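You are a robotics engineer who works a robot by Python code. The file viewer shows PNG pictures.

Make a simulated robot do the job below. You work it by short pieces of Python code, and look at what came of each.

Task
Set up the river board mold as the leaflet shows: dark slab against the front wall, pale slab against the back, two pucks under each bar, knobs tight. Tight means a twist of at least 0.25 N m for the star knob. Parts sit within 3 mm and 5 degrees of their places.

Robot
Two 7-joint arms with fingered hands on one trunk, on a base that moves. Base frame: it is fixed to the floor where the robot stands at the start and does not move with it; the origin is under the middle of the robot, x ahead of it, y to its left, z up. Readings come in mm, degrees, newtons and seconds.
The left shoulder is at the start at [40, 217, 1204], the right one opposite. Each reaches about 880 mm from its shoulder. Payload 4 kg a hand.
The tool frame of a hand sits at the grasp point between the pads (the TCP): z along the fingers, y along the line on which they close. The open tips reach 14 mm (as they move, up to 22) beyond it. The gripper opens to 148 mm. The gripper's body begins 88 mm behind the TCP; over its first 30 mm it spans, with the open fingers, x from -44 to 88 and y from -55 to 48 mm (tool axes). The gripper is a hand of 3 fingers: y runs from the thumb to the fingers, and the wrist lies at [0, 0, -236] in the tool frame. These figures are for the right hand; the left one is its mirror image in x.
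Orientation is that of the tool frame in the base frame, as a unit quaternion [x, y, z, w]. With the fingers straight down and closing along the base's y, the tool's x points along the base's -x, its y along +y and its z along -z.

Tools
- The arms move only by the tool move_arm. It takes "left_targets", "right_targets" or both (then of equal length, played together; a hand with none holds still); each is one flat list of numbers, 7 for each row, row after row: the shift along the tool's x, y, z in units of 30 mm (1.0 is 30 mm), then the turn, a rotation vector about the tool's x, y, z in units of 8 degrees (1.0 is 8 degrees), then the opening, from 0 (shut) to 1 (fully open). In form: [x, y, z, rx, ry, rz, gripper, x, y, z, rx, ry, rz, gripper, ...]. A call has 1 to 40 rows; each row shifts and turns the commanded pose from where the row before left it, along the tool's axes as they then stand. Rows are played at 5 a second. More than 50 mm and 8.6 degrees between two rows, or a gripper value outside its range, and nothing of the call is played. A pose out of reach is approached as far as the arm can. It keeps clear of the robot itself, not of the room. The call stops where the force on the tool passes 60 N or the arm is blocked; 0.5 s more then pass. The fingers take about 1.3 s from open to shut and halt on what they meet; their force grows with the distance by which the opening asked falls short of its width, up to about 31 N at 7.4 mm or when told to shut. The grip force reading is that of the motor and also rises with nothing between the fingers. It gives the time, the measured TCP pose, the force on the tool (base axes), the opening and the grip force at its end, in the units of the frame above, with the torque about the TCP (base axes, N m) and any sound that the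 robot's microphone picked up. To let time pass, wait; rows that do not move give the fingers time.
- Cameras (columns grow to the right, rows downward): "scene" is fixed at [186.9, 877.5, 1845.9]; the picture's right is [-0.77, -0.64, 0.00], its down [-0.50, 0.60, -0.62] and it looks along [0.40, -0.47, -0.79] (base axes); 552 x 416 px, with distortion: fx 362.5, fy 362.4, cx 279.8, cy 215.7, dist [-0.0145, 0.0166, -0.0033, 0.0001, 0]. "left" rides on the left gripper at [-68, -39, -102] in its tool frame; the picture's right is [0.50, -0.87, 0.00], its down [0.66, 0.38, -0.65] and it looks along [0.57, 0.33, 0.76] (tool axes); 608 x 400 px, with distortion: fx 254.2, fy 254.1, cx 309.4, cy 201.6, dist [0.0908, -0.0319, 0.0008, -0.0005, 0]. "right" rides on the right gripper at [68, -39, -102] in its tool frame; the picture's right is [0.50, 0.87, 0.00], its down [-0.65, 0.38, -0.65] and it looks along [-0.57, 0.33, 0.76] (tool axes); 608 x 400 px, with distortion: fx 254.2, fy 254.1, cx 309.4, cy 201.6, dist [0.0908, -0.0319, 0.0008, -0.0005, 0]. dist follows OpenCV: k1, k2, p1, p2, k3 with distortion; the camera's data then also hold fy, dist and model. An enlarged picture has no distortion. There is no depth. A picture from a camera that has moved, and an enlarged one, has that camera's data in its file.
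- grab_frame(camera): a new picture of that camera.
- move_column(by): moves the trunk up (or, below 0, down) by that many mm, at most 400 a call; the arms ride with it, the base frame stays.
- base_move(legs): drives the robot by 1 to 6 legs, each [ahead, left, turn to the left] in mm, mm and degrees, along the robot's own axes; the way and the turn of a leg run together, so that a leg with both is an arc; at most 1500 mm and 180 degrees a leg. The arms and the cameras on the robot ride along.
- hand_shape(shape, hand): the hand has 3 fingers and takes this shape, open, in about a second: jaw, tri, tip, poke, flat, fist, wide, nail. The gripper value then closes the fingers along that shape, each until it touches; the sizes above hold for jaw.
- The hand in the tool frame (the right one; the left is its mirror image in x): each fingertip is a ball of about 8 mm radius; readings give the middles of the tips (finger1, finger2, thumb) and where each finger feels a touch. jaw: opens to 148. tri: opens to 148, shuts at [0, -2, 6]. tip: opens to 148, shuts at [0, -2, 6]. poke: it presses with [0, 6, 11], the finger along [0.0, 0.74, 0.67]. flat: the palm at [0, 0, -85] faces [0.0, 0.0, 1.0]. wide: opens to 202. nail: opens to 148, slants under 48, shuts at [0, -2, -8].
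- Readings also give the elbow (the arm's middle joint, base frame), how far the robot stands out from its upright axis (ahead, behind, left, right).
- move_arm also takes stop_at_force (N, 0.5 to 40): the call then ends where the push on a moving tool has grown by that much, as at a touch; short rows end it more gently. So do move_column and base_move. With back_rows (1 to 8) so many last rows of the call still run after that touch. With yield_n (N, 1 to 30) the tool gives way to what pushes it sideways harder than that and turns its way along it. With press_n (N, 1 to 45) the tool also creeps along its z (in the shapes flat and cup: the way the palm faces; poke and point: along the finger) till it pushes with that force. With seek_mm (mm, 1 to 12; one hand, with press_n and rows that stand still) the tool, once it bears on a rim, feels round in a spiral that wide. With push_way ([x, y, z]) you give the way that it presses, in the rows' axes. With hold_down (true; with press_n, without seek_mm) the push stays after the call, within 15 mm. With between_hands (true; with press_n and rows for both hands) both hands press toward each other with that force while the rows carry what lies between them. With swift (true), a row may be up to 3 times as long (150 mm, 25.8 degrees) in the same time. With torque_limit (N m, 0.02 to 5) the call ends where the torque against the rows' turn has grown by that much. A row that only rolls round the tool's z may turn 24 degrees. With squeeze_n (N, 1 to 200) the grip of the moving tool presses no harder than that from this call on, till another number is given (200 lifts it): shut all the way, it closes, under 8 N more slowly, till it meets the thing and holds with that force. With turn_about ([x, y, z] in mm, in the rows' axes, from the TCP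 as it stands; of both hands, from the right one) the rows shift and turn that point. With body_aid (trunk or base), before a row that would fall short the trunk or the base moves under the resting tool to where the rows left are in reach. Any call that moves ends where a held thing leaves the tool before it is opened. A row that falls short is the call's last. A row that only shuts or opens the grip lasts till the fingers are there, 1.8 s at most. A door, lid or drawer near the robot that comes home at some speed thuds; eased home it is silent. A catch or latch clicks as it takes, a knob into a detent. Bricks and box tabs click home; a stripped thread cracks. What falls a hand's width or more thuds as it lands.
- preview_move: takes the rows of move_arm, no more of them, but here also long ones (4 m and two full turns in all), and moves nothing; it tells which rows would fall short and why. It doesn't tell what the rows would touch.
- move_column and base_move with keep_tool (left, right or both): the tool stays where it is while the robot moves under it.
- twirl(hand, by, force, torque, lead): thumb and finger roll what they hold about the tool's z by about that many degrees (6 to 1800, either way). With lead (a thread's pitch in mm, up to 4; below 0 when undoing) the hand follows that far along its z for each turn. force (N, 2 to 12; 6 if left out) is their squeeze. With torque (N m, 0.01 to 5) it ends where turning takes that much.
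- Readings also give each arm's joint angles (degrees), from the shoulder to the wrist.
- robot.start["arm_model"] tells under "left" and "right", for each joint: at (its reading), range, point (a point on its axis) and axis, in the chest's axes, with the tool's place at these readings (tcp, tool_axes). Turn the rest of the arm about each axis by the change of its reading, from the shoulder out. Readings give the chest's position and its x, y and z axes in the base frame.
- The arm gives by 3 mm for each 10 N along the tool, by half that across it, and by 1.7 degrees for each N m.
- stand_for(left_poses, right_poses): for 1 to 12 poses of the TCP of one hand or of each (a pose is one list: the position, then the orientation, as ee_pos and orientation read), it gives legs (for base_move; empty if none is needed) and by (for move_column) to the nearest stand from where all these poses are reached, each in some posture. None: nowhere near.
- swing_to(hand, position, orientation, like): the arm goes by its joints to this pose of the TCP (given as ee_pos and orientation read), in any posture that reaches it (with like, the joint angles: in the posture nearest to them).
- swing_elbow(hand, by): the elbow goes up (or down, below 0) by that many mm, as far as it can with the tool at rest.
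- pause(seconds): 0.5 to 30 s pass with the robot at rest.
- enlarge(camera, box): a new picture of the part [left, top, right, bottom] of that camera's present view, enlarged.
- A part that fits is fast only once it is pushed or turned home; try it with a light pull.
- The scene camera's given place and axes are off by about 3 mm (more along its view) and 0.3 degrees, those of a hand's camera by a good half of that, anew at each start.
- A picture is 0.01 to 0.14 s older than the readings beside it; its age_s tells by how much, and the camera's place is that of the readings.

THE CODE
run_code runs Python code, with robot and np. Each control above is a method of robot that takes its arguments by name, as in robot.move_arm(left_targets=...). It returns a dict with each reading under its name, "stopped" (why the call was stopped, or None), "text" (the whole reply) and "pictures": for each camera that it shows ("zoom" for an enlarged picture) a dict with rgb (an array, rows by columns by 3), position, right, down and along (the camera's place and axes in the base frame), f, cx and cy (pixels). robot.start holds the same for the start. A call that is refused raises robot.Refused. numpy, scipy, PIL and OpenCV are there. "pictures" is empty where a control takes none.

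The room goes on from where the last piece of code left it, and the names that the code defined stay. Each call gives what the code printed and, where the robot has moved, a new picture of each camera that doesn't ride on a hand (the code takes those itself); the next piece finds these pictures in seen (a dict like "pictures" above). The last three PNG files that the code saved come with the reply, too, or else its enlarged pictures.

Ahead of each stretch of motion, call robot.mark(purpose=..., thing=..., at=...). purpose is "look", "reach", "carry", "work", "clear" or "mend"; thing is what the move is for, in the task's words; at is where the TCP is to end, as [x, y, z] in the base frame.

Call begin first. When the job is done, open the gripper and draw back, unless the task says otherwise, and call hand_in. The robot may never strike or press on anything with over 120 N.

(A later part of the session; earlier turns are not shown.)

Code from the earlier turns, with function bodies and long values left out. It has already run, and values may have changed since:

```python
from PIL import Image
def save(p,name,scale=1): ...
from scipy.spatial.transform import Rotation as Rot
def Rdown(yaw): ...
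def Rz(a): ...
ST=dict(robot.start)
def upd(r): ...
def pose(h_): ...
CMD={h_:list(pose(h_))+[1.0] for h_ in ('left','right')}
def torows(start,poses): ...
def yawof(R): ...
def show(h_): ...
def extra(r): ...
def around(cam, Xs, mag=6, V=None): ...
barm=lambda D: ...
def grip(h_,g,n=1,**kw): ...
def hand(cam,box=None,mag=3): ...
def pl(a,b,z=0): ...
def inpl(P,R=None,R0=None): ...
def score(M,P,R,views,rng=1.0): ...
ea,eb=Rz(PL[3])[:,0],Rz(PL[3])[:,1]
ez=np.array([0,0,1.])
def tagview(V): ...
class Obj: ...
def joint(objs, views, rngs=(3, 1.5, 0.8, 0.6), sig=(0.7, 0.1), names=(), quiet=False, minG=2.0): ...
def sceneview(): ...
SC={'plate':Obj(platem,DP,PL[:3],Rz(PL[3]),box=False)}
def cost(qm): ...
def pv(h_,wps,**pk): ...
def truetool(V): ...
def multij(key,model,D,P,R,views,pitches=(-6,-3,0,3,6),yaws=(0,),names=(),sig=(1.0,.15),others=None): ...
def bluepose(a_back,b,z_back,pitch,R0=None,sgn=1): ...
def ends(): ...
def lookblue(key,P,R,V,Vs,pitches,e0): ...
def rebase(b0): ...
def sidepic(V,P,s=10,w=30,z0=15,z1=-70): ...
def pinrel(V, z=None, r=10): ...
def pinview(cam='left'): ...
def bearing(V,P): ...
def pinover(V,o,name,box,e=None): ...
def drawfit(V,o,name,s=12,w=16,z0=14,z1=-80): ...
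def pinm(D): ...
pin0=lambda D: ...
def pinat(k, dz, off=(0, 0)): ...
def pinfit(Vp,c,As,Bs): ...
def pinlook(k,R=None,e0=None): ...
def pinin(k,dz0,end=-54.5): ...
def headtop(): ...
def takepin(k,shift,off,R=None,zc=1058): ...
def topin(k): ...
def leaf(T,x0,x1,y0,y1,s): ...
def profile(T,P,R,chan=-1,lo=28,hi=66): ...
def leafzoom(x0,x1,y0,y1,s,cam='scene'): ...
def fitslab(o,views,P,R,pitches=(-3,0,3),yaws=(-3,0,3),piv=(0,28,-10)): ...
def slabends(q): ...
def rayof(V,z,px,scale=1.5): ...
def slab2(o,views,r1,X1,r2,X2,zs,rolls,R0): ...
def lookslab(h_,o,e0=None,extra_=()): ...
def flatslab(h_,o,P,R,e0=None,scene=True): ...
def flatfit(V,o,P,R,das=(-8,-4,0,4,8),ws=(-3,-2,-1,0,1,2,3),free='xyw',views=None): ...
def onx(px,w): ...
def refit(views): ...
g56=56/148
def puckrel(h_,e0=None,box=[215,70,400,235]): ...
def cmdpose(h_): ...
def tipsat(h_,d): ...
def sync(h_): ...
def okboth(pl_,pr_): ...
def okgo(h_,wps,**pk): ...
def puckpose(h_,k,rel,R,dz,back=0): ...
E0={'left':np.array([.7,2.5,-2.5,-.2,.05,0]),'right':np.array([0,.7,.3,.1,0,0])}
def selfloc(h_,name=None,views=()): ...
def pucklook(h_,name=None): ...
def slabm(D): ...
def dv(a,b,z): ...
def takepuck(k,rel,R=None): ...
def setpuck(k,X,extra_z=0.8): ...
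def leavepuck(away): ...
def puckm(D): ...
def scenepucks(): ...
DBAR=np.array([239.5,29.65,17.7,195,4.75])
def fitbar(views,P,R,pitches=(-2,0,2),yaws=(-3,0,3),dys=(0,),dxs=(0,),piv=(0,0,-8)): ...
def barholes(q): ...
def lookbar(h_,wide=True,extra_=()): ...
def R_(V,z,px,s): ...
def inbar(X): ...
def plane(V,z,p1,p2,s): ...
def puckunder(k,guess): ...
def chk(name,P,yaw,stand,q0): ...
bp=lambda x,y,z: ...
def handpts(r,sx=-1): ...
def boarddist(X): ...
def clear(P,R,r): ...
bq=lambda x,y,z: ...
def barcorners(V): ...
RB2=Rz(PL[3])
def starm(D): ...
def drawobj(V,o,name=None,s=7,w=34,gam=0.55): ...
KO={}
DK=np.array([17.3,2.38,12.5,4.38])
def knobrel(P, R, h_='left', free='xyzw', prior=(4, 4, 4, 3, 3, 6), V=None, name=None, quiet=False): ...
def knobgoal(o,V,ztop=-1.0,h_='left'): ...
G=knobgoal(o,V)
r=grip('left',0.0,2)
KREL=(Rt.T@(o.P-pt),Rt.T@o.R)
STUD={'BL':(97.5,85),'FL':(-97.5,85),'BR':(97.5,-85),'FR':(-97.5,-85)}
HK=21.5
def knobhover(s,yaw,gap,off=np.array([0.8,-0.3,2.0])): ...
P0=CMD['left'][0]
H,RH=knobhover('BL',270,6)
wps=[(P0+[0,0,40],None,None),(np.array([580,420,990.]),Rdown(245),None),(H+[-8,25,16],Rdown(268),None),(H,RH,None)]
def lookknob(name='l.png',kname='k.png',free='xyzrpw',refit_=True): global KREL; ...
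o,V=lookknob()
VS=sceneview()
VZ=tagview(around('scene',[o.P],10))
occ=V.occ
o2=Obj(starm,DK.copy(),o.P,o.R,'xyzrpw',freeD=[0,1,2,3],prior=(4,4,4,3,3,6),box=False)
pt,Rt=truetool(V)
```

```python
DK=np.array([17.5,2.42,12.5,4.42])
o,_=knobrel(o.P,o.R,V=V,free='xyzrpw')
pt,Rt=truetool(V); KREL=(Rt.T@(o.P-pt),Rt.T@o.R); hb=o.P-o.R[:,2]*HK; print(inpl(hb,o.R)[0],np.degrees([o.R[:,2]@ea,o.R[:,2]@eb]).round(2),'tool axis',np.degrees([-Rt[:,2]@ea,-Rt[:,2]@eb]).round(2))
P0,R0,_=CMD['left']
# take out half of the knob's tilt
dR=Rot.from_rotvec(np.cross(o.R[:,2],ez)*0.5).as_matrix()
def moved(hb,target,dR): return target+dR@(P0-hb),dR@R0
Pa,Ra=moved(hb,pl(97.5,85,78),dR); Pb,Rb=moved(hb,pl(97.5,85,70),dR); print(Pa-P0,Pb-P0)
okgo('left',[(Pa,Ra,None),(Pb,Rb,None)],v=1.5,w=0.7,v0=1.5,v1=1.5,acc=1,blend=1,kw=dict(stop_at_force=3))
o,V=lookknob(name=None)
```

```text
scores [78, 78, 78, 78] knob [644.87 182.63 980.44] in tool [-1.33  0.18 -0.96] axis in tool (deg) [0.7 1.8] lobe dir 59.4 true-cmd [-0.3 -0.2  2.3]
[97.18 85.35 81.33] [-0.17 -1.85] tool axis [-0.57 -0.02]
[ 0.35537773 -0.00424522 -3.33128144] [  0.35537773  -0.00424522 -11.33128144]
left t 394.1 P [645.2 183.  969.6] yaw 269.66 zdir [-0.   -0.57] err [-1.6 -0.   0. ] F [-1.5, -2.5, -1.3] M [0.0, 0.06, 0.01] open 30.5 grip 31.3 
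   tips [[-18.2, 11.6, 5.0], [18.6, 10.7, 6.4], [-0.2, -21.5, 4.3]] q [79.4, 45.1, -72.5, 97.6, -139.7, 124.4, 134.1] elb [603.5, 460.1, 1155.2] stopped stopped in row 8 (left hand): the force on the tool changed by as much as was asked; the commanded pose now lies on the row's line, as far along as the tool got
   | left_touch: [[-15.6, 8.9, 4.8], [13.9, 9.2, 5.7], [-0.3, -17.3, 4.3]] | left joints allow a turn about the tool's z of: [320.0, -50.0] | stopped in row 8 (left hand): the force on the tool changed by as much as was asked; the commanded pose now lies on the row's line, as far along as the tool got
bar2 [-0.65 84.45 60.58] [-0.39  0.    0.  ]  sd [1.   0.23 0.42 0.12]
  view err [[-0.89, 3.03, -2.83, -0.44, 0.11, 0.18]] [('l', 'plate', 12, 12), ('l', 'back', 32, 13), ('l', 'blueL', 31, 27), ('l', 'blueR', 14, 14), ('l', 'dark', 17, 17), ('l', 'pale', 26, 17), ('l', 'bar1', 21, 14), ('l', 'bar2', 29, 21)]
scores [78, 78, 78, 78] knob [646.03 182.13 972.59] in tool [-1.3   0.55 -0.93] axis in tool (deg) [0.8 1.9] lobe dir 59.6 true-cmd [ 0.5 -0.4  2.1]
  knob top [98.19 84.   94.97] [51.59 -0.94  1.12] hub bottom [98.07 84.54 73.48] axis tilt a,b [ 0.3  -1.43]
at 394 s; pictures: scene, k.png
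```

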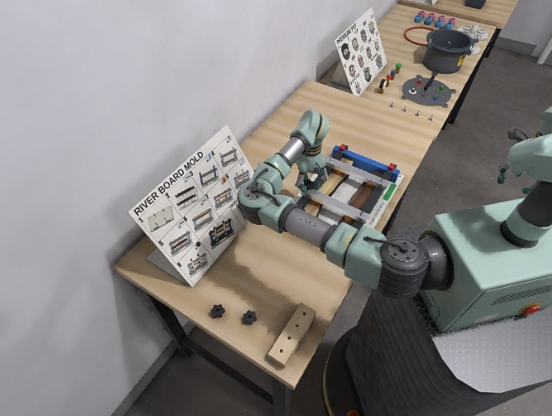

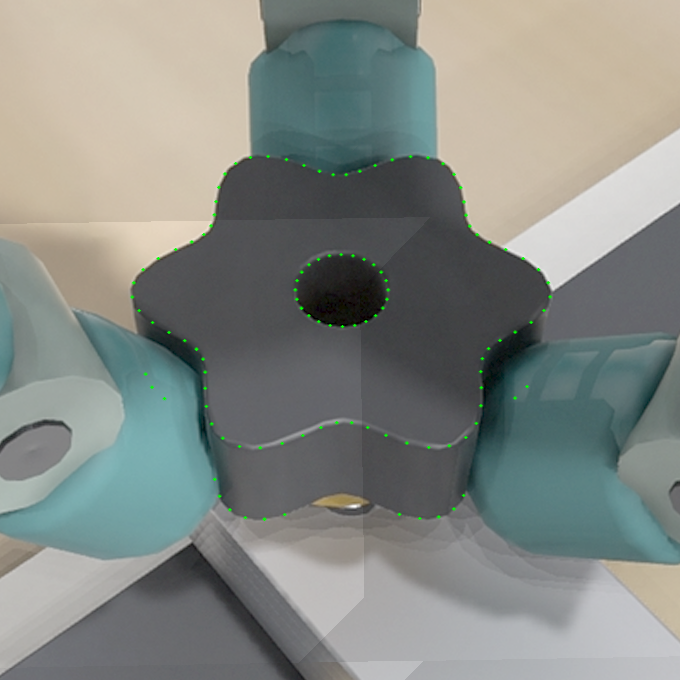

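```python
SC['bar2']=Obj(barm,DBAR.copy(),pl(-0.6,84.55,61.5),RB2@Rz(-0.2))
def roll(deg,step=24.,about=None,g=None,h_='left',quiet=False,**kw):
    n=int(np.ceil(abs(deg)/step-1e-6)); g=CMD[h_][2] if g is None else g
    if about is not None: kw['turn_about']=[float(x) for x in about]
    r=upd(robot.move_arm(**{h_+'_targets':[0,0,0,0,0,deg/n/8,g]*n},**kw)); CMD[h_][2]=g
    sync(h_); show(h_); extra(r); return r
robot.mark(purpose='work',thing='first star knob',at=CMD['left'][0].tolist())
r=roll(96,about=[-1.0,0.35,0],press_n=3,torque_limit=0.15)
```

```text
sync left dP [-1.6 -0.7 -5.8] dR [  0.09  -1.56 -96.  ] reading-cmd [0.5 0.  0.6] [0.11 0.1  0.01]
left t 395.8 P [645.7 182.4 964.4] yaw 174.0 zdir [-0.04 -0.81] err [0.5 0.  0.6] F [-2.0, -0.8, -0.4] M [-0.01, 0.04, -0.01] open 30.3 grip 31.1 
   tips [[-17.4, 12.1, 4.5], [18.6, 10.7, 6.4], [-0.2, -21.5, 4.3]] q [88.8, 46.2, -88.0, 97.6, -126.1, 109.8, 46.9] elb [603.2, 465.5, 1195.5] stopped None
   | left_touch: [[-13.0, 9.2, 4.8], [14.5, 8.7, 5.8], [0.1, -16.8, 3.7]] | left joints allow a turn about the tool's z of: [220.0, -150.0]
at 396 s; pictures: scene
```

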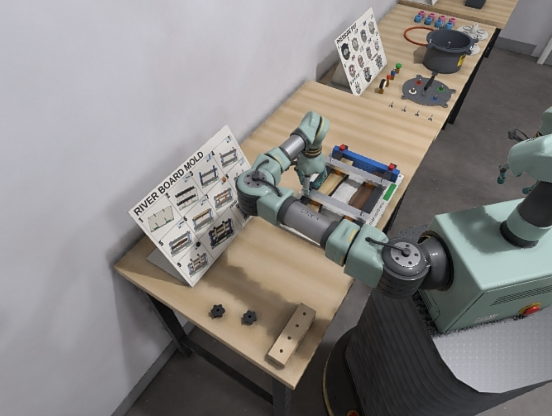

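```python
o,V=lookknob()
VZ=tagview(around('scene',[o.P],10)); drawobj(VZ,o,'s.png',s=9,w=42); None
```

```text
view err [[0.78, 4.14, -2.47, -0.04, 0.16, -0.0]] [('l', 'back', 35, 28), ('l', 'front', 44, 29), ('l', 'blueL', 89, 70), ('l', 'blueR', 13, 13), ('l', 'dark', 19, 14), ('l', 'pale', 36, 1), ('l', 'bar1', 39, 32), ('l', 'bar2', 19, 16)]
scores [74, 74, 74, 74] knob [644.56 181.99 967.31] in tool [-1.17  0.52 -1.12] axis in tool (deg) [1.6 1.9] lobe dir 24.2 true-cmd [-0.3 -1.6  2.4]
  knob top [96.72 84.06 89.7 ] [-43.79  -1.33   1.74] hub bottom [97.53 84.19 68.21] axis tilt a,b [-2.16 -0.34]
at 396 s; pictures: l.png, k.png, s.png
```

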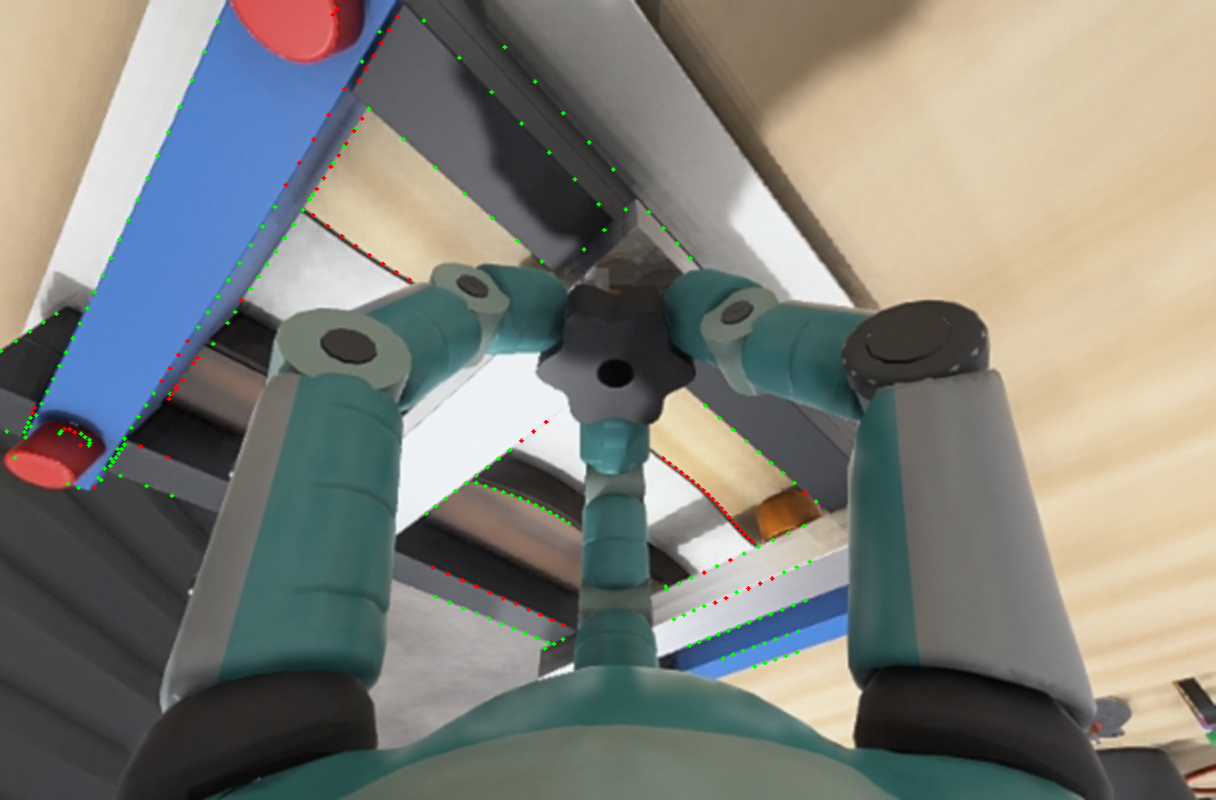

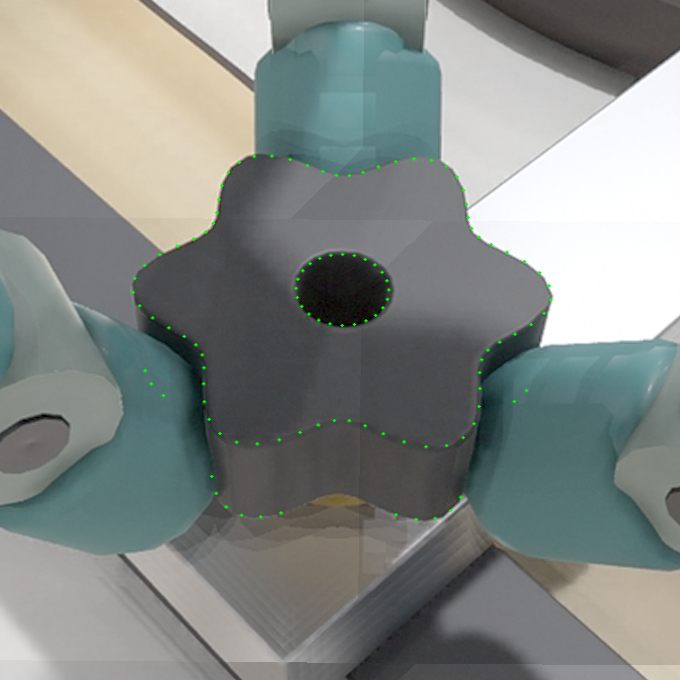

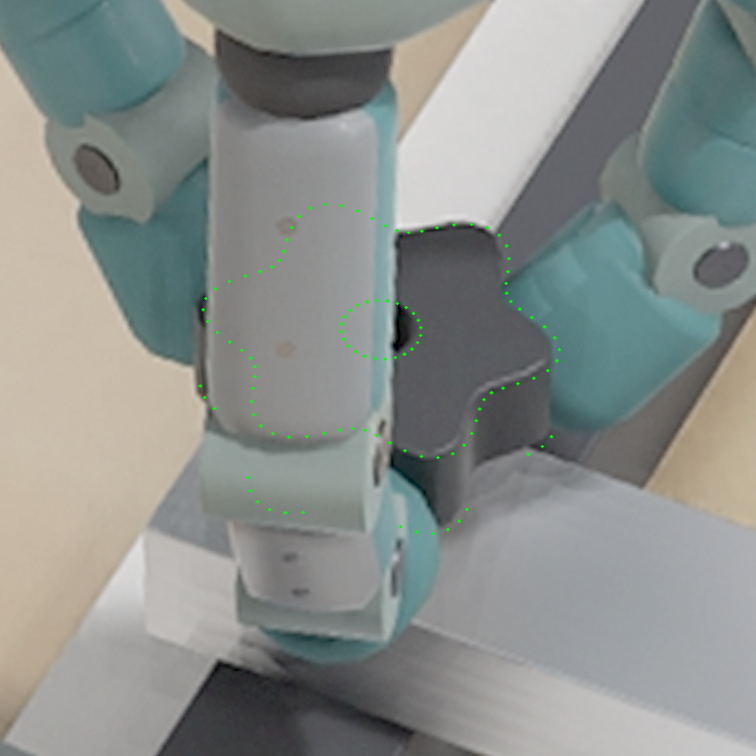

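```python
r=roll(72,step=15,about=[-1.0,0.35,0],press_n=4,torque_limit=0.15)
o,V=lookknob(name=None)
```

```text
sync left dP [-0.5  0.2 -4.1] dR [  0.07  -1.16 -71.99] reading-cmd [-0.2 -0.4  2.8] [ 0.13 -0.03 -0.17]
left t 397.4 P [644.5 182.2 962.5] yaw 101.82 zdir [ 0.08 -0.8 ] err [-0.2 -0.4  2.8] F [1.3, -0.2, 3.5] M [0.15, 0.08, 0.04] open 30.6 grip 31.0 
   tips [[-17.4, 12.1, 4.5], [18.6, 10.7, 6.4], [0.1, -22.0, 3.3]] q [95.0, 46.1, -97.8, 97.9, -119.0, 101.8, -21.3] elb [606.2, 464.9, 1221.0] stopped None
   | left_touch: [[-13.8, 9.0, 5.8], [13.4, 9.5, 6.6], [-0.4, -17.0, 3.8]] | left joints allow a turn about the tool's z of: [150.0, -220.0]
  view err [[0.34, 1.37, -2.17, -0.24, 0.19, -0.21]] [('l', 'plate', 22, 18), ('l', 'back', 33, 33), ('l', 'front', 23, 16), ('l', 'blueL', 52, 44), ('l', 'dark', 17, 8), ('l', 'pale', 21, 1), ('l', 'bar1', 41, 33), ('l', 'bar2', 90, 73)]
scores [73, 73, 73, 73] knob [644.68 182.68 964.85] in tool [-1.18 -0.24 -1.25] axis in tool (deg) [-0.2 -0.7] lobe dir 13.5 true-cmd [-1.2  0.1  3.9]
  knob top [96.92 84.73 87.23] [-114.48   -0.17   -0.34] hub bottom [96.78 84.72 65.73] axis tilt a,b [0.38 0.02]
at 397 s; pictures: scene, k.png
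```

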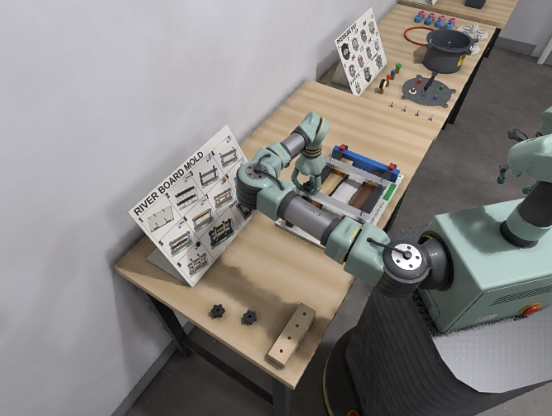

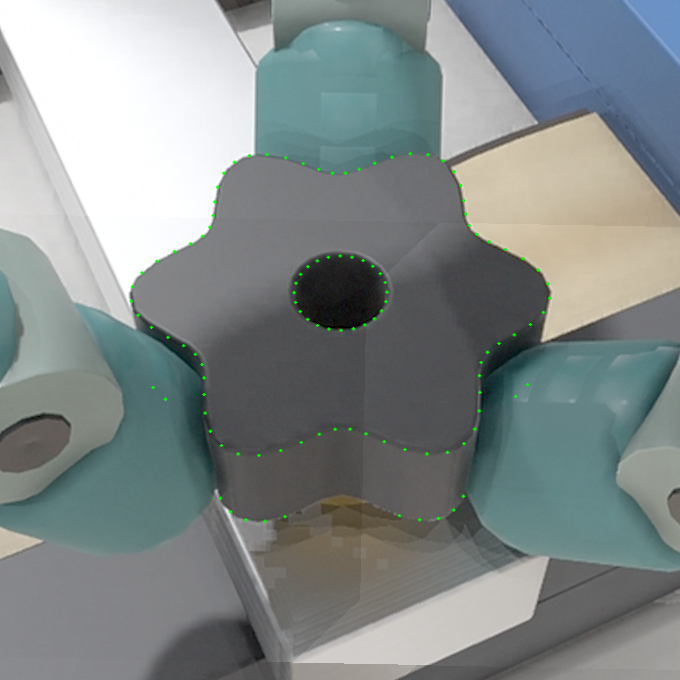

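```python
r=roll(96,step=24,about=[-1.0,0.1,0],press_n=1,torque_limit=0.15)
o,V=lookknob(name=None)
```

```text
sync left dP [0.6 1.1 2. ] dR [  0.1   -1.55 -95.99] reading-cmd [ 0.  -0.8 -0.2] [ 0.04 -0.07 -0.14]
left t 399.0 P [645.3 182.8 961.5] yaw 5.84 zdir [ 0.13 -0.89] err [ 0.  -0.8 -0.2] F [1.0, -3.5, 0.4] M [0.01, 0.0, 0.01] open 30.3 grip 31.2 
   tips [[-19.1, 11.3, 4.8], [17.2, 10.6, 5.0], [0.4, -22.3, 4.7]] q [101.8, 45.2, -108.3, 98.1, -111.2, 93.4, -114.2] elb [603.9, 461.8, 1249.6] stopped None
   | left_touch: [[-15.1, 9.1, 5.5], [12.8, 8.6, 4.8], [-0.1, -17.1, 4.9]] | left joints allow a turn about the tool's z of: [60.0, -320.0]
  view err [[-0.78, 3.1, -2.7, -0.19, 0.19, -0.31]] [('l', 'plate', 6, 6), ('l', 'back', 44, 39), ('l', 'blueL', 51, 36), ('l', 'dark', 13, 8), ('l', 'pale', 10, 3), ('l', 'bar2', 39, 32)]
scores [70, 70, 70, 70] knob [645.45 182.96 965.04] in tool [-1.91 -0.41 -1.15] axis in tool (deg) [-0.   0.4] lobe dir 35.7 true-cmd [0.4 1.2 2.2]
  knob top [97.73 84.9  87.43] [147.7    0.16   0.78] hub bottom [97.62 84.62 65.93] axis tilt a,b [0.28 0.75]
at 399 s; pictures: scene, k.png
```

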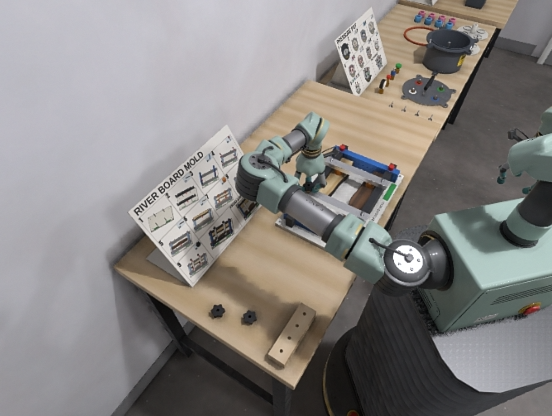

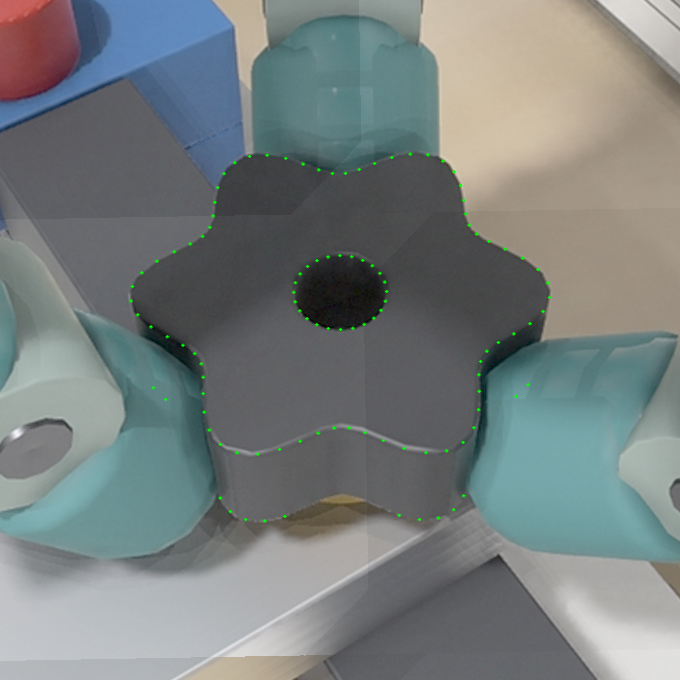

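```python
def sceneknob(s,z,name=None,lobe=None,VZ=None,quiet=False):
    X=pl(*STUD[s],z); VZ=VZ or tagview(around('scene',[X],10)); best=[]
    for dz in(-2,0,2):
        a=max((score(starm(DK),X+[0,0,dz],Rz(a),[VZ]),a) for a in range(0,60,3))[1]
        o=Obj(starm,DK.copy(),X+[0,0,dz],Rz(a),'xyzw',prior=[.15,.15,5,1,1,6],box=False); joint(dict(k=o),[VZ],rngs=(1.5,.8,.6),quiet=True,minG=1); best.append((score(starm(DK),o.P,o.R,[VZ]),o))
    sc,o=max(best,key=lambda x:x[0])
    if not quiet: print(s,'scene knob top',inpl(o.P,o.R)[0],'lobe',round(np.degrees(np.arctan2(o.R[1,0],o.R[0,0]))%60,1),'score',round(sc))
    return o,drawobj(VZ,o,name,s=8,w=42)
ok0,im0=sceneknob('BL',87)
t0=ST['t']
r=upd(robot.twirl(hand='left',by=720,force=6,torque=0.15,lead=1.25)); sync('left'); show('left'); extra(r); print('took',ST['t']-t0)
ok1,im1=sceneknob('BL',85); Image.fromarray(np.concatenate([im0,im1],1)).save('s.png')
save(robot.grab_frame(camera='left')['pictures']['left'],'l.png',2)
```

```text
BL scene knob top [97.41 84.94 88.23] lobe 35.4 score 72
sync left dP [-0.5 -1.1 -2.3] dR [-0.19  0.78 -0.35] reading-cmd [ 0.6 -0.3  0.5] [-0.06  0.02 -0.28]
left t 446.4 P [645.4 182.3 959.9] yaw 5.34 zdir [-0.76 -1.17] err [ 0.6 -0.3  0.5] F [0.2, 0.2, 0.9] M [-0.02, 0.01, 0.01] open 38.7 grip 0.0 
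   tips [[-24.4, 14.1, 5.2], [24.1, 13.5, 6.1], [0.2, -28.0, 6.7]] q [101.4, 45.2, -108.2, 97.5, -110.4, 92.9, -114.9] elb [602.7, 461.0, 1245.3] stopped None
   | left_mean force: [-0.34, 0.15, -0.33] | right_mean force: [-0.06, 0.03, 0.07] | fingers rolled: 720.0 | strokes: 5
took 47.39999999999998
BL scene knob top [97.43 84.95 85.61] lobe 39.4 score 83
at 446 s; pictures: scene, s.png, l.png
```

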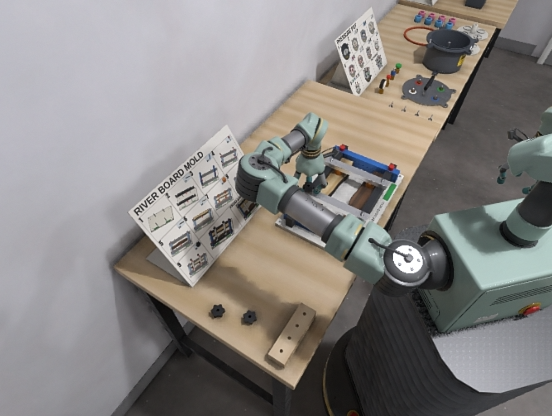

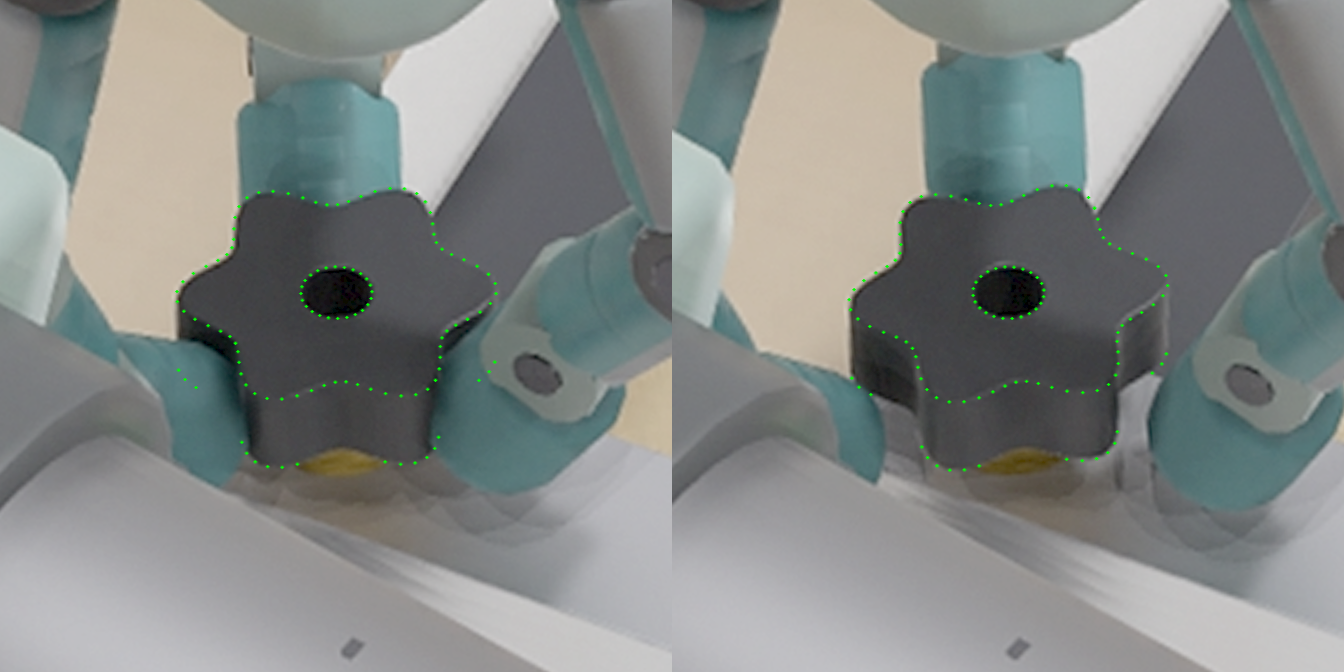

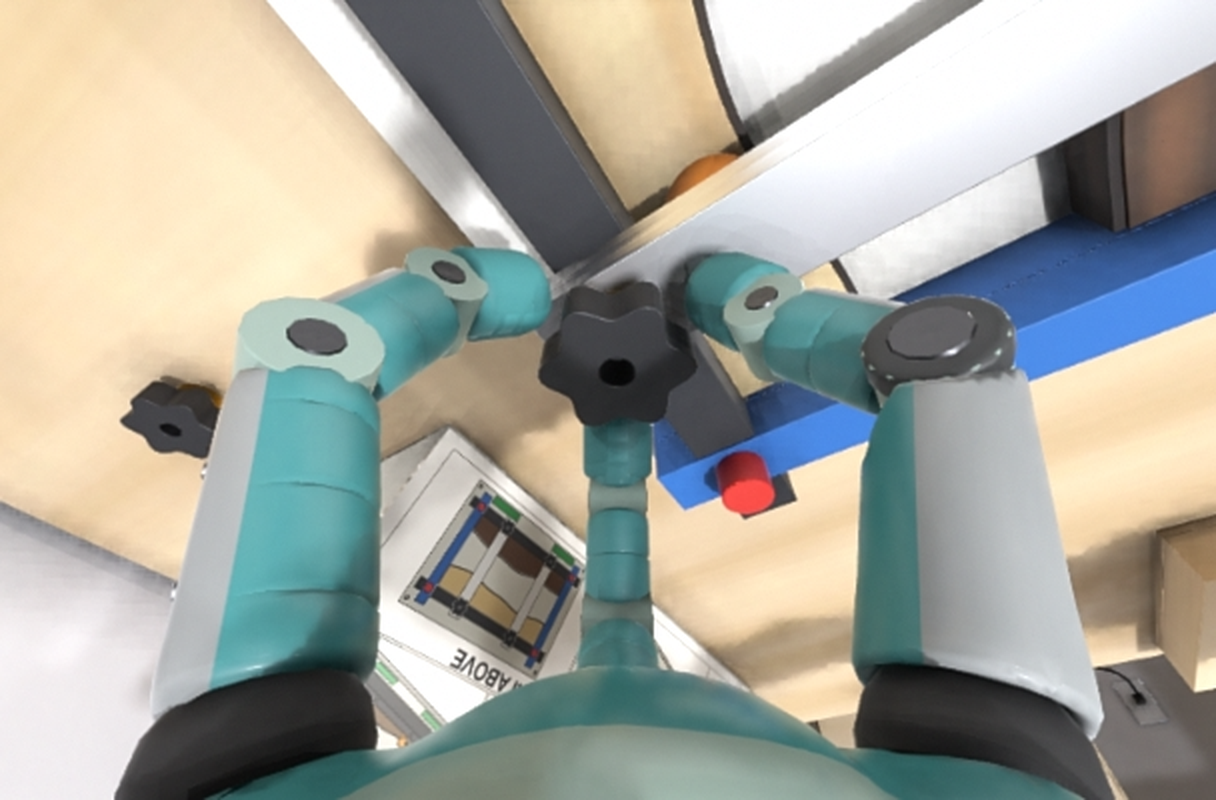

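```python
KREL=(KREL[0],KREL[1]@Rz(4))
o,V=lookknob(name=None,free='xyzw')
pt,Rt=truetool(V); print('tool in plate',inpl(pt,Rt)[0],'cmd',inpl(CMD['left'][0],Rt)[0],'read',inpl(pose('left')[0],Rt)[0],'cmd tilt',np.degrees(CMD['left'][1][:2,2]).round(2),'true tilt',np.degrees(Rt[:2,2]).round(2))
print(robot.preview_move(left_targets=[0,0,0,0,0,0,50/148]+[0,0,0,0,0,-304/13/8,50/148]*13)['text'])
```

```text
view err [[-0.1, 2.56, -2.33, -0.09, -0.05, 0.04]] [('l', 'plate', 5, 5), ('l', 'back', 46, 34), ('l', 'blueL', 56, 45), ('l', 'dark', 13, 8), ('l', 'pale', 10, 0), ('l', 'bar2', 36, 32)]
scores [94, 94, 94, 94] knob [645.58 182.9  962.55] in tool [-1.22  0.25 -0.72] axis in tool (deg) [-0.   0.4] lobe dir 40.1 true-cmd [0.4 1.5 2.4]
  knob top [97.85 84.82 84.93] [152.11  -0.52   1.5 ] hub bottom [97.41 84.42 63.44] axis tilt a,b [1.16 1.08]
tool in plate [97.64 86.03 84.19] cmd [97.05 84.59 81.82] read [97.59 84.26 82.28] cmd tilt [-0.73 -1.11] true tilt [-0.65 -1.2 ]
every row is in reach
left fingertips at the last pose, as now bent (base frame): [[635.0, 156.0, 954.0], [672.0, 187.0, 953.0], [627.0, 204.0, 953.0]]
at 446 s; pictures: scene, k.png
```

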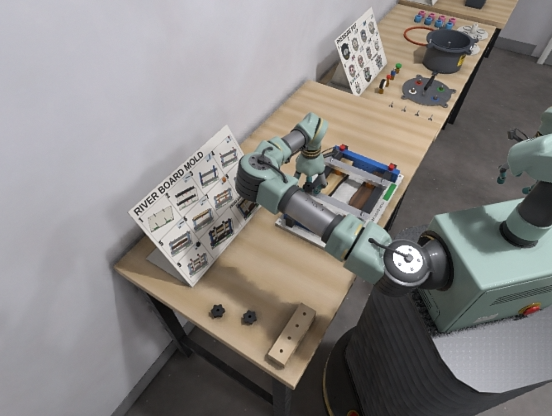

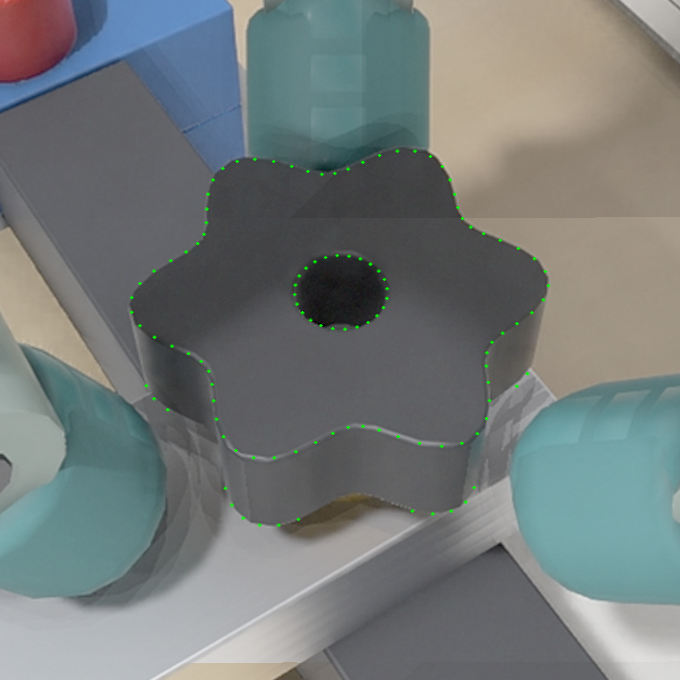

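```python
g50=50/148
def unwind(P,yaw_to,deg,h_='left',g=g50):
    # first row opens and trues the hand up, the others roll back by deg
    y0=yawof(CMD[h_][1]); first=[np.array(P,float),Rdown(y0),g]
    d=(yaw_to-y0-deg+180)%360-180+deg; n=int(np.ceil(d/24))
    rows=torows(CMD[h_],[first])+[0,0,0,0,0,-d/n/8,g]*n
    t=robot.preview_move(**{h_+'_targets':rows})['text']
    if not t.startswith('every row is in reach'): raise RuntimeError(t)
    r=upd(robot.move_arm(**{h_+'_targets':rows})); CMD[h_]=[first[0],Rdown(yaw_to),g]
    if r['stopped']: sync(h_)
    show(h_); extra(r); return r
r=unwind([644.9,182.2,959.3],310,305)
assert not r['stopped']
r=grip('left',0.0,1,squeeze_n=12)
```

```text
left t 449.8 P [645.4 182.4 960. ] yaw 309.99 zdir [0.22 0.08] err [0.5 0.2 0.7] F [-0.7, 0.4, -1.0] M [0.02, 0.02, -0.01] open 48.9 grip 0.0 
   tips [[-28.0, 16.6, 6.3], [29.1, 17.3, 5.8], [-0.2, -33.4, 5.7]] q [74.3, 43.5, -66.3, 97.4, -147.5, 130.7, 169.9] elb [599.1, 455.8, 1135.3] stopped None
   | left joints allow a turn about the tool's z of: [360.0, -10.0]
left t 451.5 P [643.8 181.9 960.1] yaw 309.99 zdir [0.07 0.15] err [-1.1 -0.3  0.8] F [-1.3, -0.5, -0.4] M [-0.01, 0.0, 0.01] open 29.0 grip 11.9 
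   tips [[-19.4, 11.8, 5.7], [19.5, 10.8, 5.6], [-0.4, -22.1, 6.2]] q [74.3, 43.4, -66.4, 97.3, -147.5, 130.7, 169.9] elb [601.0, 450.5, 1137.3] stopped None
   | left_mean force: [0.03, 0.3, 0.02] | left_touch: [[-13.9, 9.4, 5.9], [15.0, 9.1, 5.8], [-0.3, -17.0, 5.2]] | right_mean force: [-0.12, -0.03, 0.11] | left joints allow a turn about the tool's z of: [360.0, -10.0]
at 451 s; pictures: scene
```

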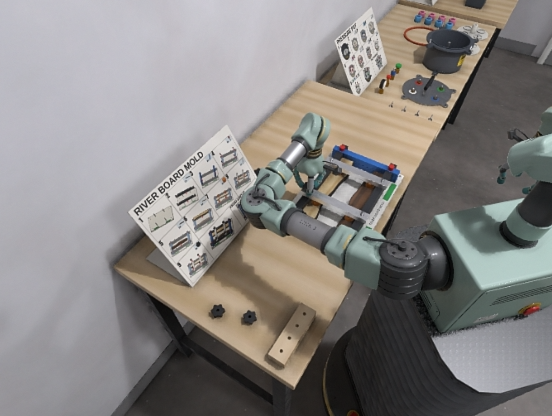

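```python
r=roll(300,step=20,press_n=1,torque_limit=0.1)
ok1,im1=sceneknob('BL',84.5,name='s.png')
```

```text
sync left dP [-0.4 -0.2 -2.1] dR [ 0.01 -0.01 59.95] reading-cmd [-0.3  0.5  0.7] [ 0.06  0.09 -0.13]
left t 455.2 P [644.2 182.5 957.9] yaw 9.82 zdir [-0.09  0.07] err [-0.3  0.5  0.7] F [1.5, 0.4, 0.5] M [0.05, 0.03, 0.06] open 28.9 grip 11.9 
   tips [[-18.7, 11.7, 4.7], [19.9, 11.5, 6.2], [-0.4, -22.1, 6.2]] q [101.7, 44.2, -109.1, 97.2, -111.0, 93.4, -110.4] elb [601.8, 458.5, 1249.8] stopped None
   | left_touch: [[-13.9, 8.0, 5.0], [15.5, 8.4, 6.3], [0.3, -17.2, 6.0]] | left joints allow a turn about the tool's z of: [60.0, -310.0]
BL scene knob top [97.52 85.   84.78] lobe 40.1 score 75
at 455 s; pictures: scene, s.png
```

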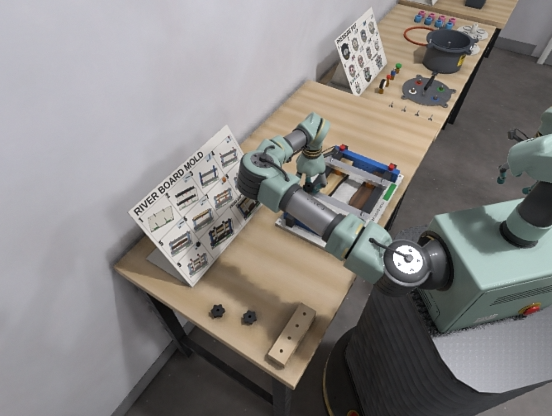

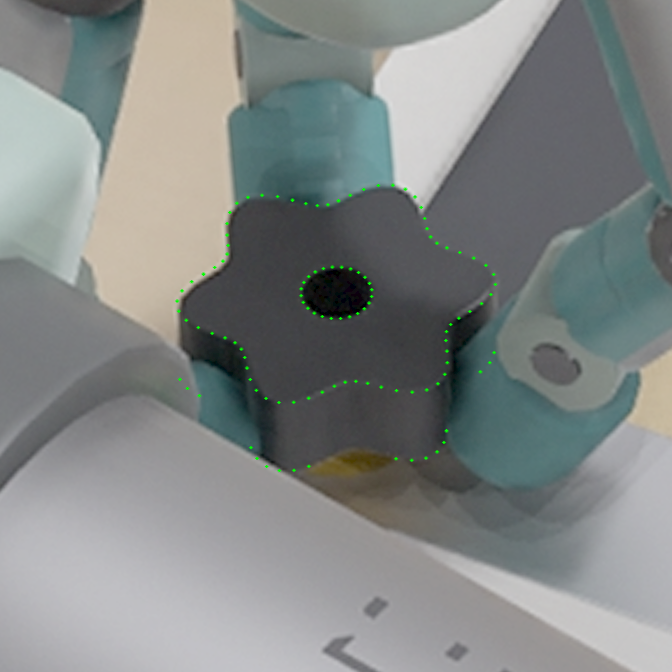

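```python
r=unwind([644.7,182.2,958.2],310,300); assert not r['stopped']
r=grip('left',0.0,1)
r=roll(300,step=15,press_n=1,torque_limit=0.1)
ok1,im1=sceneknob('BL',84,name='s.png')
```

```text
left t 458.6 P [644.2 181.6 957.9] yaw 310.24 zdir [-0.15  0.07] err [-0.5 -0.6 -0.3] F [0.7, 0.2, 0.2] M [0.0, -0.02, -0.01] open 50.4 grip 0.0 
   tips [[-27.4, 16.0, 6.0], [29.6, 17.1, 5.8], [-0.9, -33.1, 6.1]] q [75.6, 43.9, -68.5, 97.3, -145.0, 128.2, 171.8] elb [601.2, 452.0, 1144.3] stopped None
   | left joints allow a turn about the tool's z of: [360.0, -10.0]
left t 460.2 P [644.6 182.9 957.5] yaw 309.99 zdir [0.07 0.15] err [-0.1  0.7 -0.7] F [0.7, -0.4, -0.5] M [-0.02, 0.0, 0.0] open 29.6 grip 11.6 
   tips [[-18.5, 10.8, 4.4], [19.2, 10.2, 6.1], [0.5, -22.1, 6.0]] q [75.6, 43.9, -68.6, 97.4, -145.0, 128.2, 171.7] elb [601.2, 452.0, 1144.3] stopped None
   | left_mean force: [-0.08, 0.17, 0.07] | left_touch: [[-15.1, 8.9, 5.4], [15.6, 9.7, 6.0], [1.4, -16.2, 6.2]] | right_mean force: [0.16, -0.21, -0.09] | left joints allow a turn about the tool's z of: [360.0, -10.0]
sync left dP [ 0.2 -0.4 -2.4] dR [ 0.  0. 60.] reading-cmd [0.7 0.2 1.1] [ 0.06  0.25 -0.02]
left t 464.8 P [645.6 182.  956.9] yaw 9.98 zdir [-0.25  0.06] err [0.7 0.2 1.1] F [-2.2, -0.7, 0.8] M [0.0, 0.02, 0.08] open 29.6 grip 11.7 
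   tips [[-18.5, 10.8, 4.4], [20.0, 11.7, 6.0], [0.5, -22.1, 6.0]] q [102.1, 44.1, -109.9, 97.1, -110.4, 92.7, -109.9] elb [602.0, 457.8, 1250.0] stopped None
   | left_touch: [[-15.5, 8.5, 5.0], [15.1, 7.1, 5.7], [0.2, -16.1, 5.6]] | left joints allow a turn about the tool's z of: [60.0, -310.0]
BL scene knob top [97.39 84.93 83.49] lobe 42.3 score 74
at 465 s; pictures: scene, s.png
```

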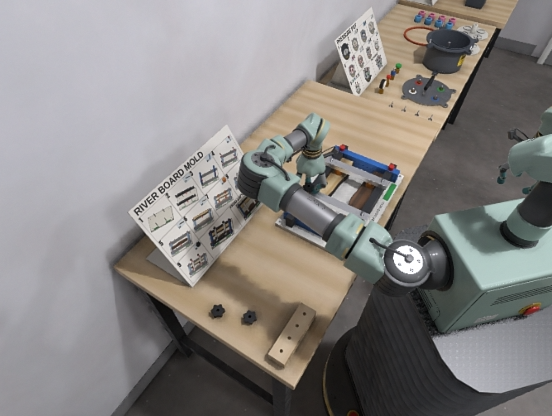

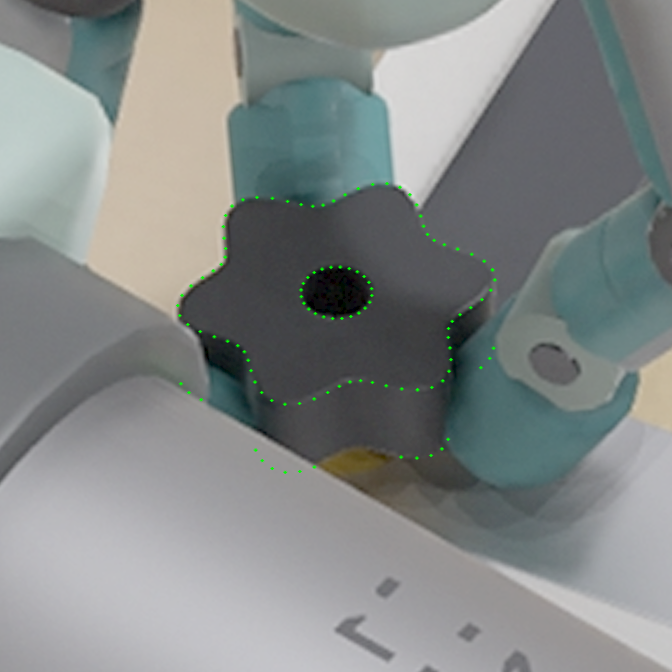

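```python
def meanM(n=6):
    # mean of the torque readings at rest (reading costs no motion)
    M=[robot.grab_frame(camera='left').get('left_moment') for _ in range(n)]
    return None if M[0] is None else np.mean(M,0).round(3)
print(meanM())
r=roll(45,step=5,press_n=1,torque_limit=0.27,squeeze_n=200)
print(meanM())
ok1,im1=sceneknob('BL',83.5,name='s.png')
```

```text
None
sync left dP [ 0.1  0.2 -0.2] dR [ -0.02  -0.01 -45.01] reading-cmd [-1.5 -0.3  1.1] [0.27 0.26 0.45]
left t 467.3 P [643.4 181.7 956.7] yaw 325.44 zdir [-0.26  0.25] err [-1.5 -0.3  1.1] F [-3.4, -1.1, 0.2] M [-0.02, 0.01, 0.2] open 29.7 grip 30.9 
   tips [[-18.1, 12.1, 4.9], [20.1, 9.6, 5.3], [0.3, -20.8, 5.7]] q [104.4, 43.3, -113.8, 97.0, -107.5, 89.7, -153.6] elb [601.0, 454.5, 1261.2] stopped None
   | left_touch: [[-13.3, 9.7, 5.1], [15.4, 8.2, 4.2], [-0.6, -18.0, 5.0]] | left joints allow a turn about the tool's z of: [20.0, -360.0]
None
BL scene knob top [97.46 84.98 83.23] lobe 0.5 score 56
at 467 s; pictures: scene, s.png
```

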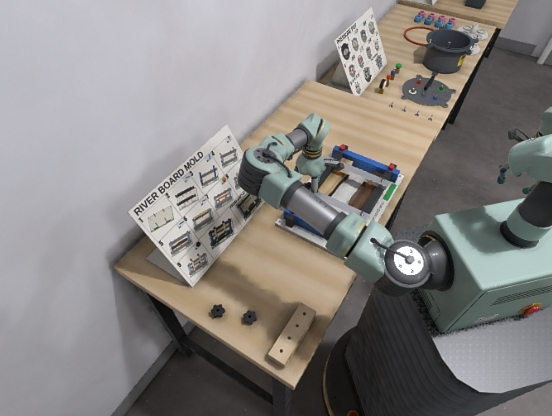

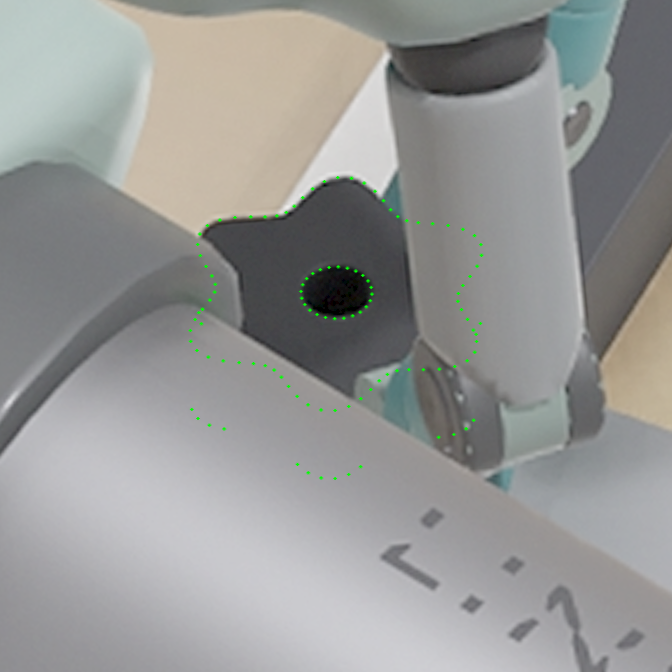

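```python
def barcheck(k,views,name=''):
    o=SC[k]; q=Obj(barm,DBAR.copy(),o.P,o.R,'xyzrpw',prior=[1,1,1.5,1,1,1]); S2={n:v for n,v in SC.items() if n!=k}
    joint(dict(S2,b=q),views,rngs=(2,1,.6,.5),sig=(2,.2),names=(name,)); return q
q=barcheck('bar2',[sceneview()],'s.png')
```

```text
b [-0.8  84.75 61.18] [-0.12 -0.12 -0.8 ]  sd [0.2  0.74 0.93 0.3  0.45 0.37]
  view err [] [('s', 'plate', 71, 67), ('s', 'back', 74, 61), ('s', 'front', 70, 63), ('s', 'blueL', 44, 32), ('s', 'blueR', 101, 92), ('s', 'dark', 45, 36), ('s', 'pale', 43, 39), ('s', 'bar1', 86, 68), ('s', 'b', 80, 67)]
at 467 s; pictures: s.png
```

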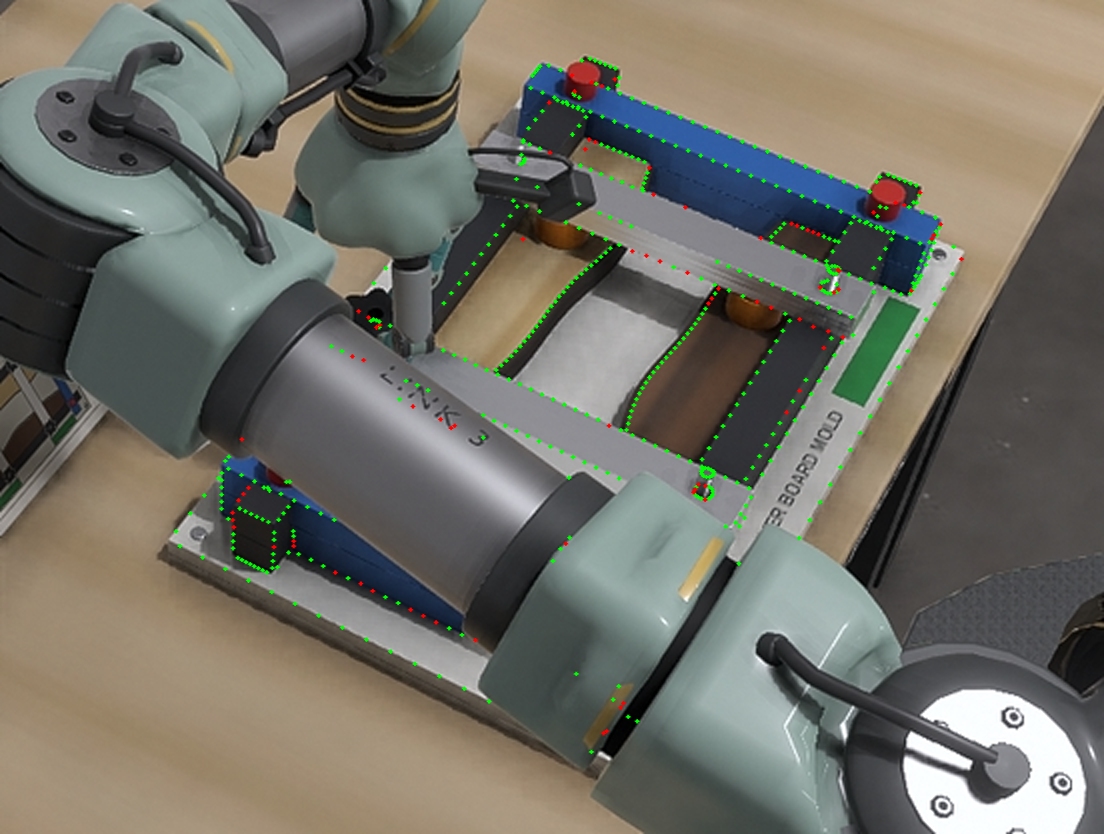

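```python
r=unwind([644.7,182.2,956.9],270.5,305); assert not r['stopped']
o,V=knobrel(pl(97.5,85,83.2),Rz(0.5),free='xyzw')
r=grip('left',0.0,1)
assert ST['left_grip_force']>20
r=roll(90,step=5,torque_limit=0.36)
o,V=knobrel(pl(97.5,85,83.2),Rz(yawof(pose('left')[1])+36),free='xyzw',name='k.png')
```

```text
left t 470.7 P [645.5 182.8 957. ] yaw 270.57 zdir [0.11 0.12] err [0.8 0.6 0.1] F [-1.2, -0.2, 0.3] M [-0.01, -0.01, -0.02] open 50.7 grip 0.1 
   tips [[-28.4, 15.0, 6.6], [28.4, 15.8, 6.0], [-0.3, -33.3, 6.4]] q [80.4, 45.0, -76.3, 97.3, -137.3, 120.6, 137.4] elb [603.1, 458.5, 1162.0] stopped None
   | left joints allow a turn about the tool's z of: [320.0, -50.0]
scores [89, 89, 89, 89] knob [645.52 181.63 959.98] in tool [-1.94  1.04 -0.88] axis in tool (deg) [ 0.1 -0.1] lobe dir 1.3 true-cmd [2.7 0.5 2.2]
left t 472.7 P [645.2 183.4 956.3] yaw 270.46 zdir [0.11 0.12] err [ 0.5  1.2 -0.6] F [-0.4, 0.7, 0.3] M [0.01, -0.05, -0.01] open 30.5 grip 21.9 
   tips [[-18.1, 11.8, 5.3], [19.3, 11.0, 4.7], [1.1, -21.7, 4.6]] q [80.3, 45.1, -76.3, 97.3, -137.3, 120.5, 137.3] elb [599.1, 456.4, 1160.6] stopped None
   | left_mean force: [-0.23, 0.4, 0.25] | left_touch: [[-14.6, 8.8, 4.6], [13.9, 9.3, 5.2], [-0.3, -16.0, 5.2]] | right_mean force: [-0.13, -0.01, -0.28] | left joints allow a turn about the tool's z of: [320.0, -50.0]
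sync left dP [-1.4  1.1 -2.1] dR [  0.24   0.03 -24.41] reading-cmd [ 1.7 -0.   1.1] [ 0.1  -0.05  0.48]
left t 474.9 P [645.  183.3 955.9] yaw 246.57 zdir [0.07 0.34] err [ 1.7 -0.   1.1] F [-1.1, 3.0, 0.4] M [0.06, -0.01, 0.32] open 30.4 grip 30.8 
   tips [[-16.5, 12.6, 5.0], [20.6, 9.0, 4.6], [1.1, -21.7, 4.6]] q [82.9, 45.4, -80.4, 97.5, -133.8, 116.9, 115.8] elb [602.1, 460.0, 1175.1] stopped stopped in row 6 (left hand): the torque grew by the amount asked; the commanded pose is now the measured one
   | left_touch: [[-14.7, 10.1, 4.4], [15.4, 8.8, 4.8], [0.7, -15.4, 5.0]] | left joints allow a turn about the tool's z of: [300.0, -70.0] | stopped in row 6 (left hand): the torque grew by the amount asked; the commanded pose is now the measured one
scores [67, 67, 67, 66] knob [646.7  183.02 959.43] in tool [-0.01  0.91 -1.67] axis in tool (deg) [-0.  -0.2] lobe dir 44.2 true-cmd [3.7 0.5 3. ]
at 475 s; pictures: scene, k.png
```

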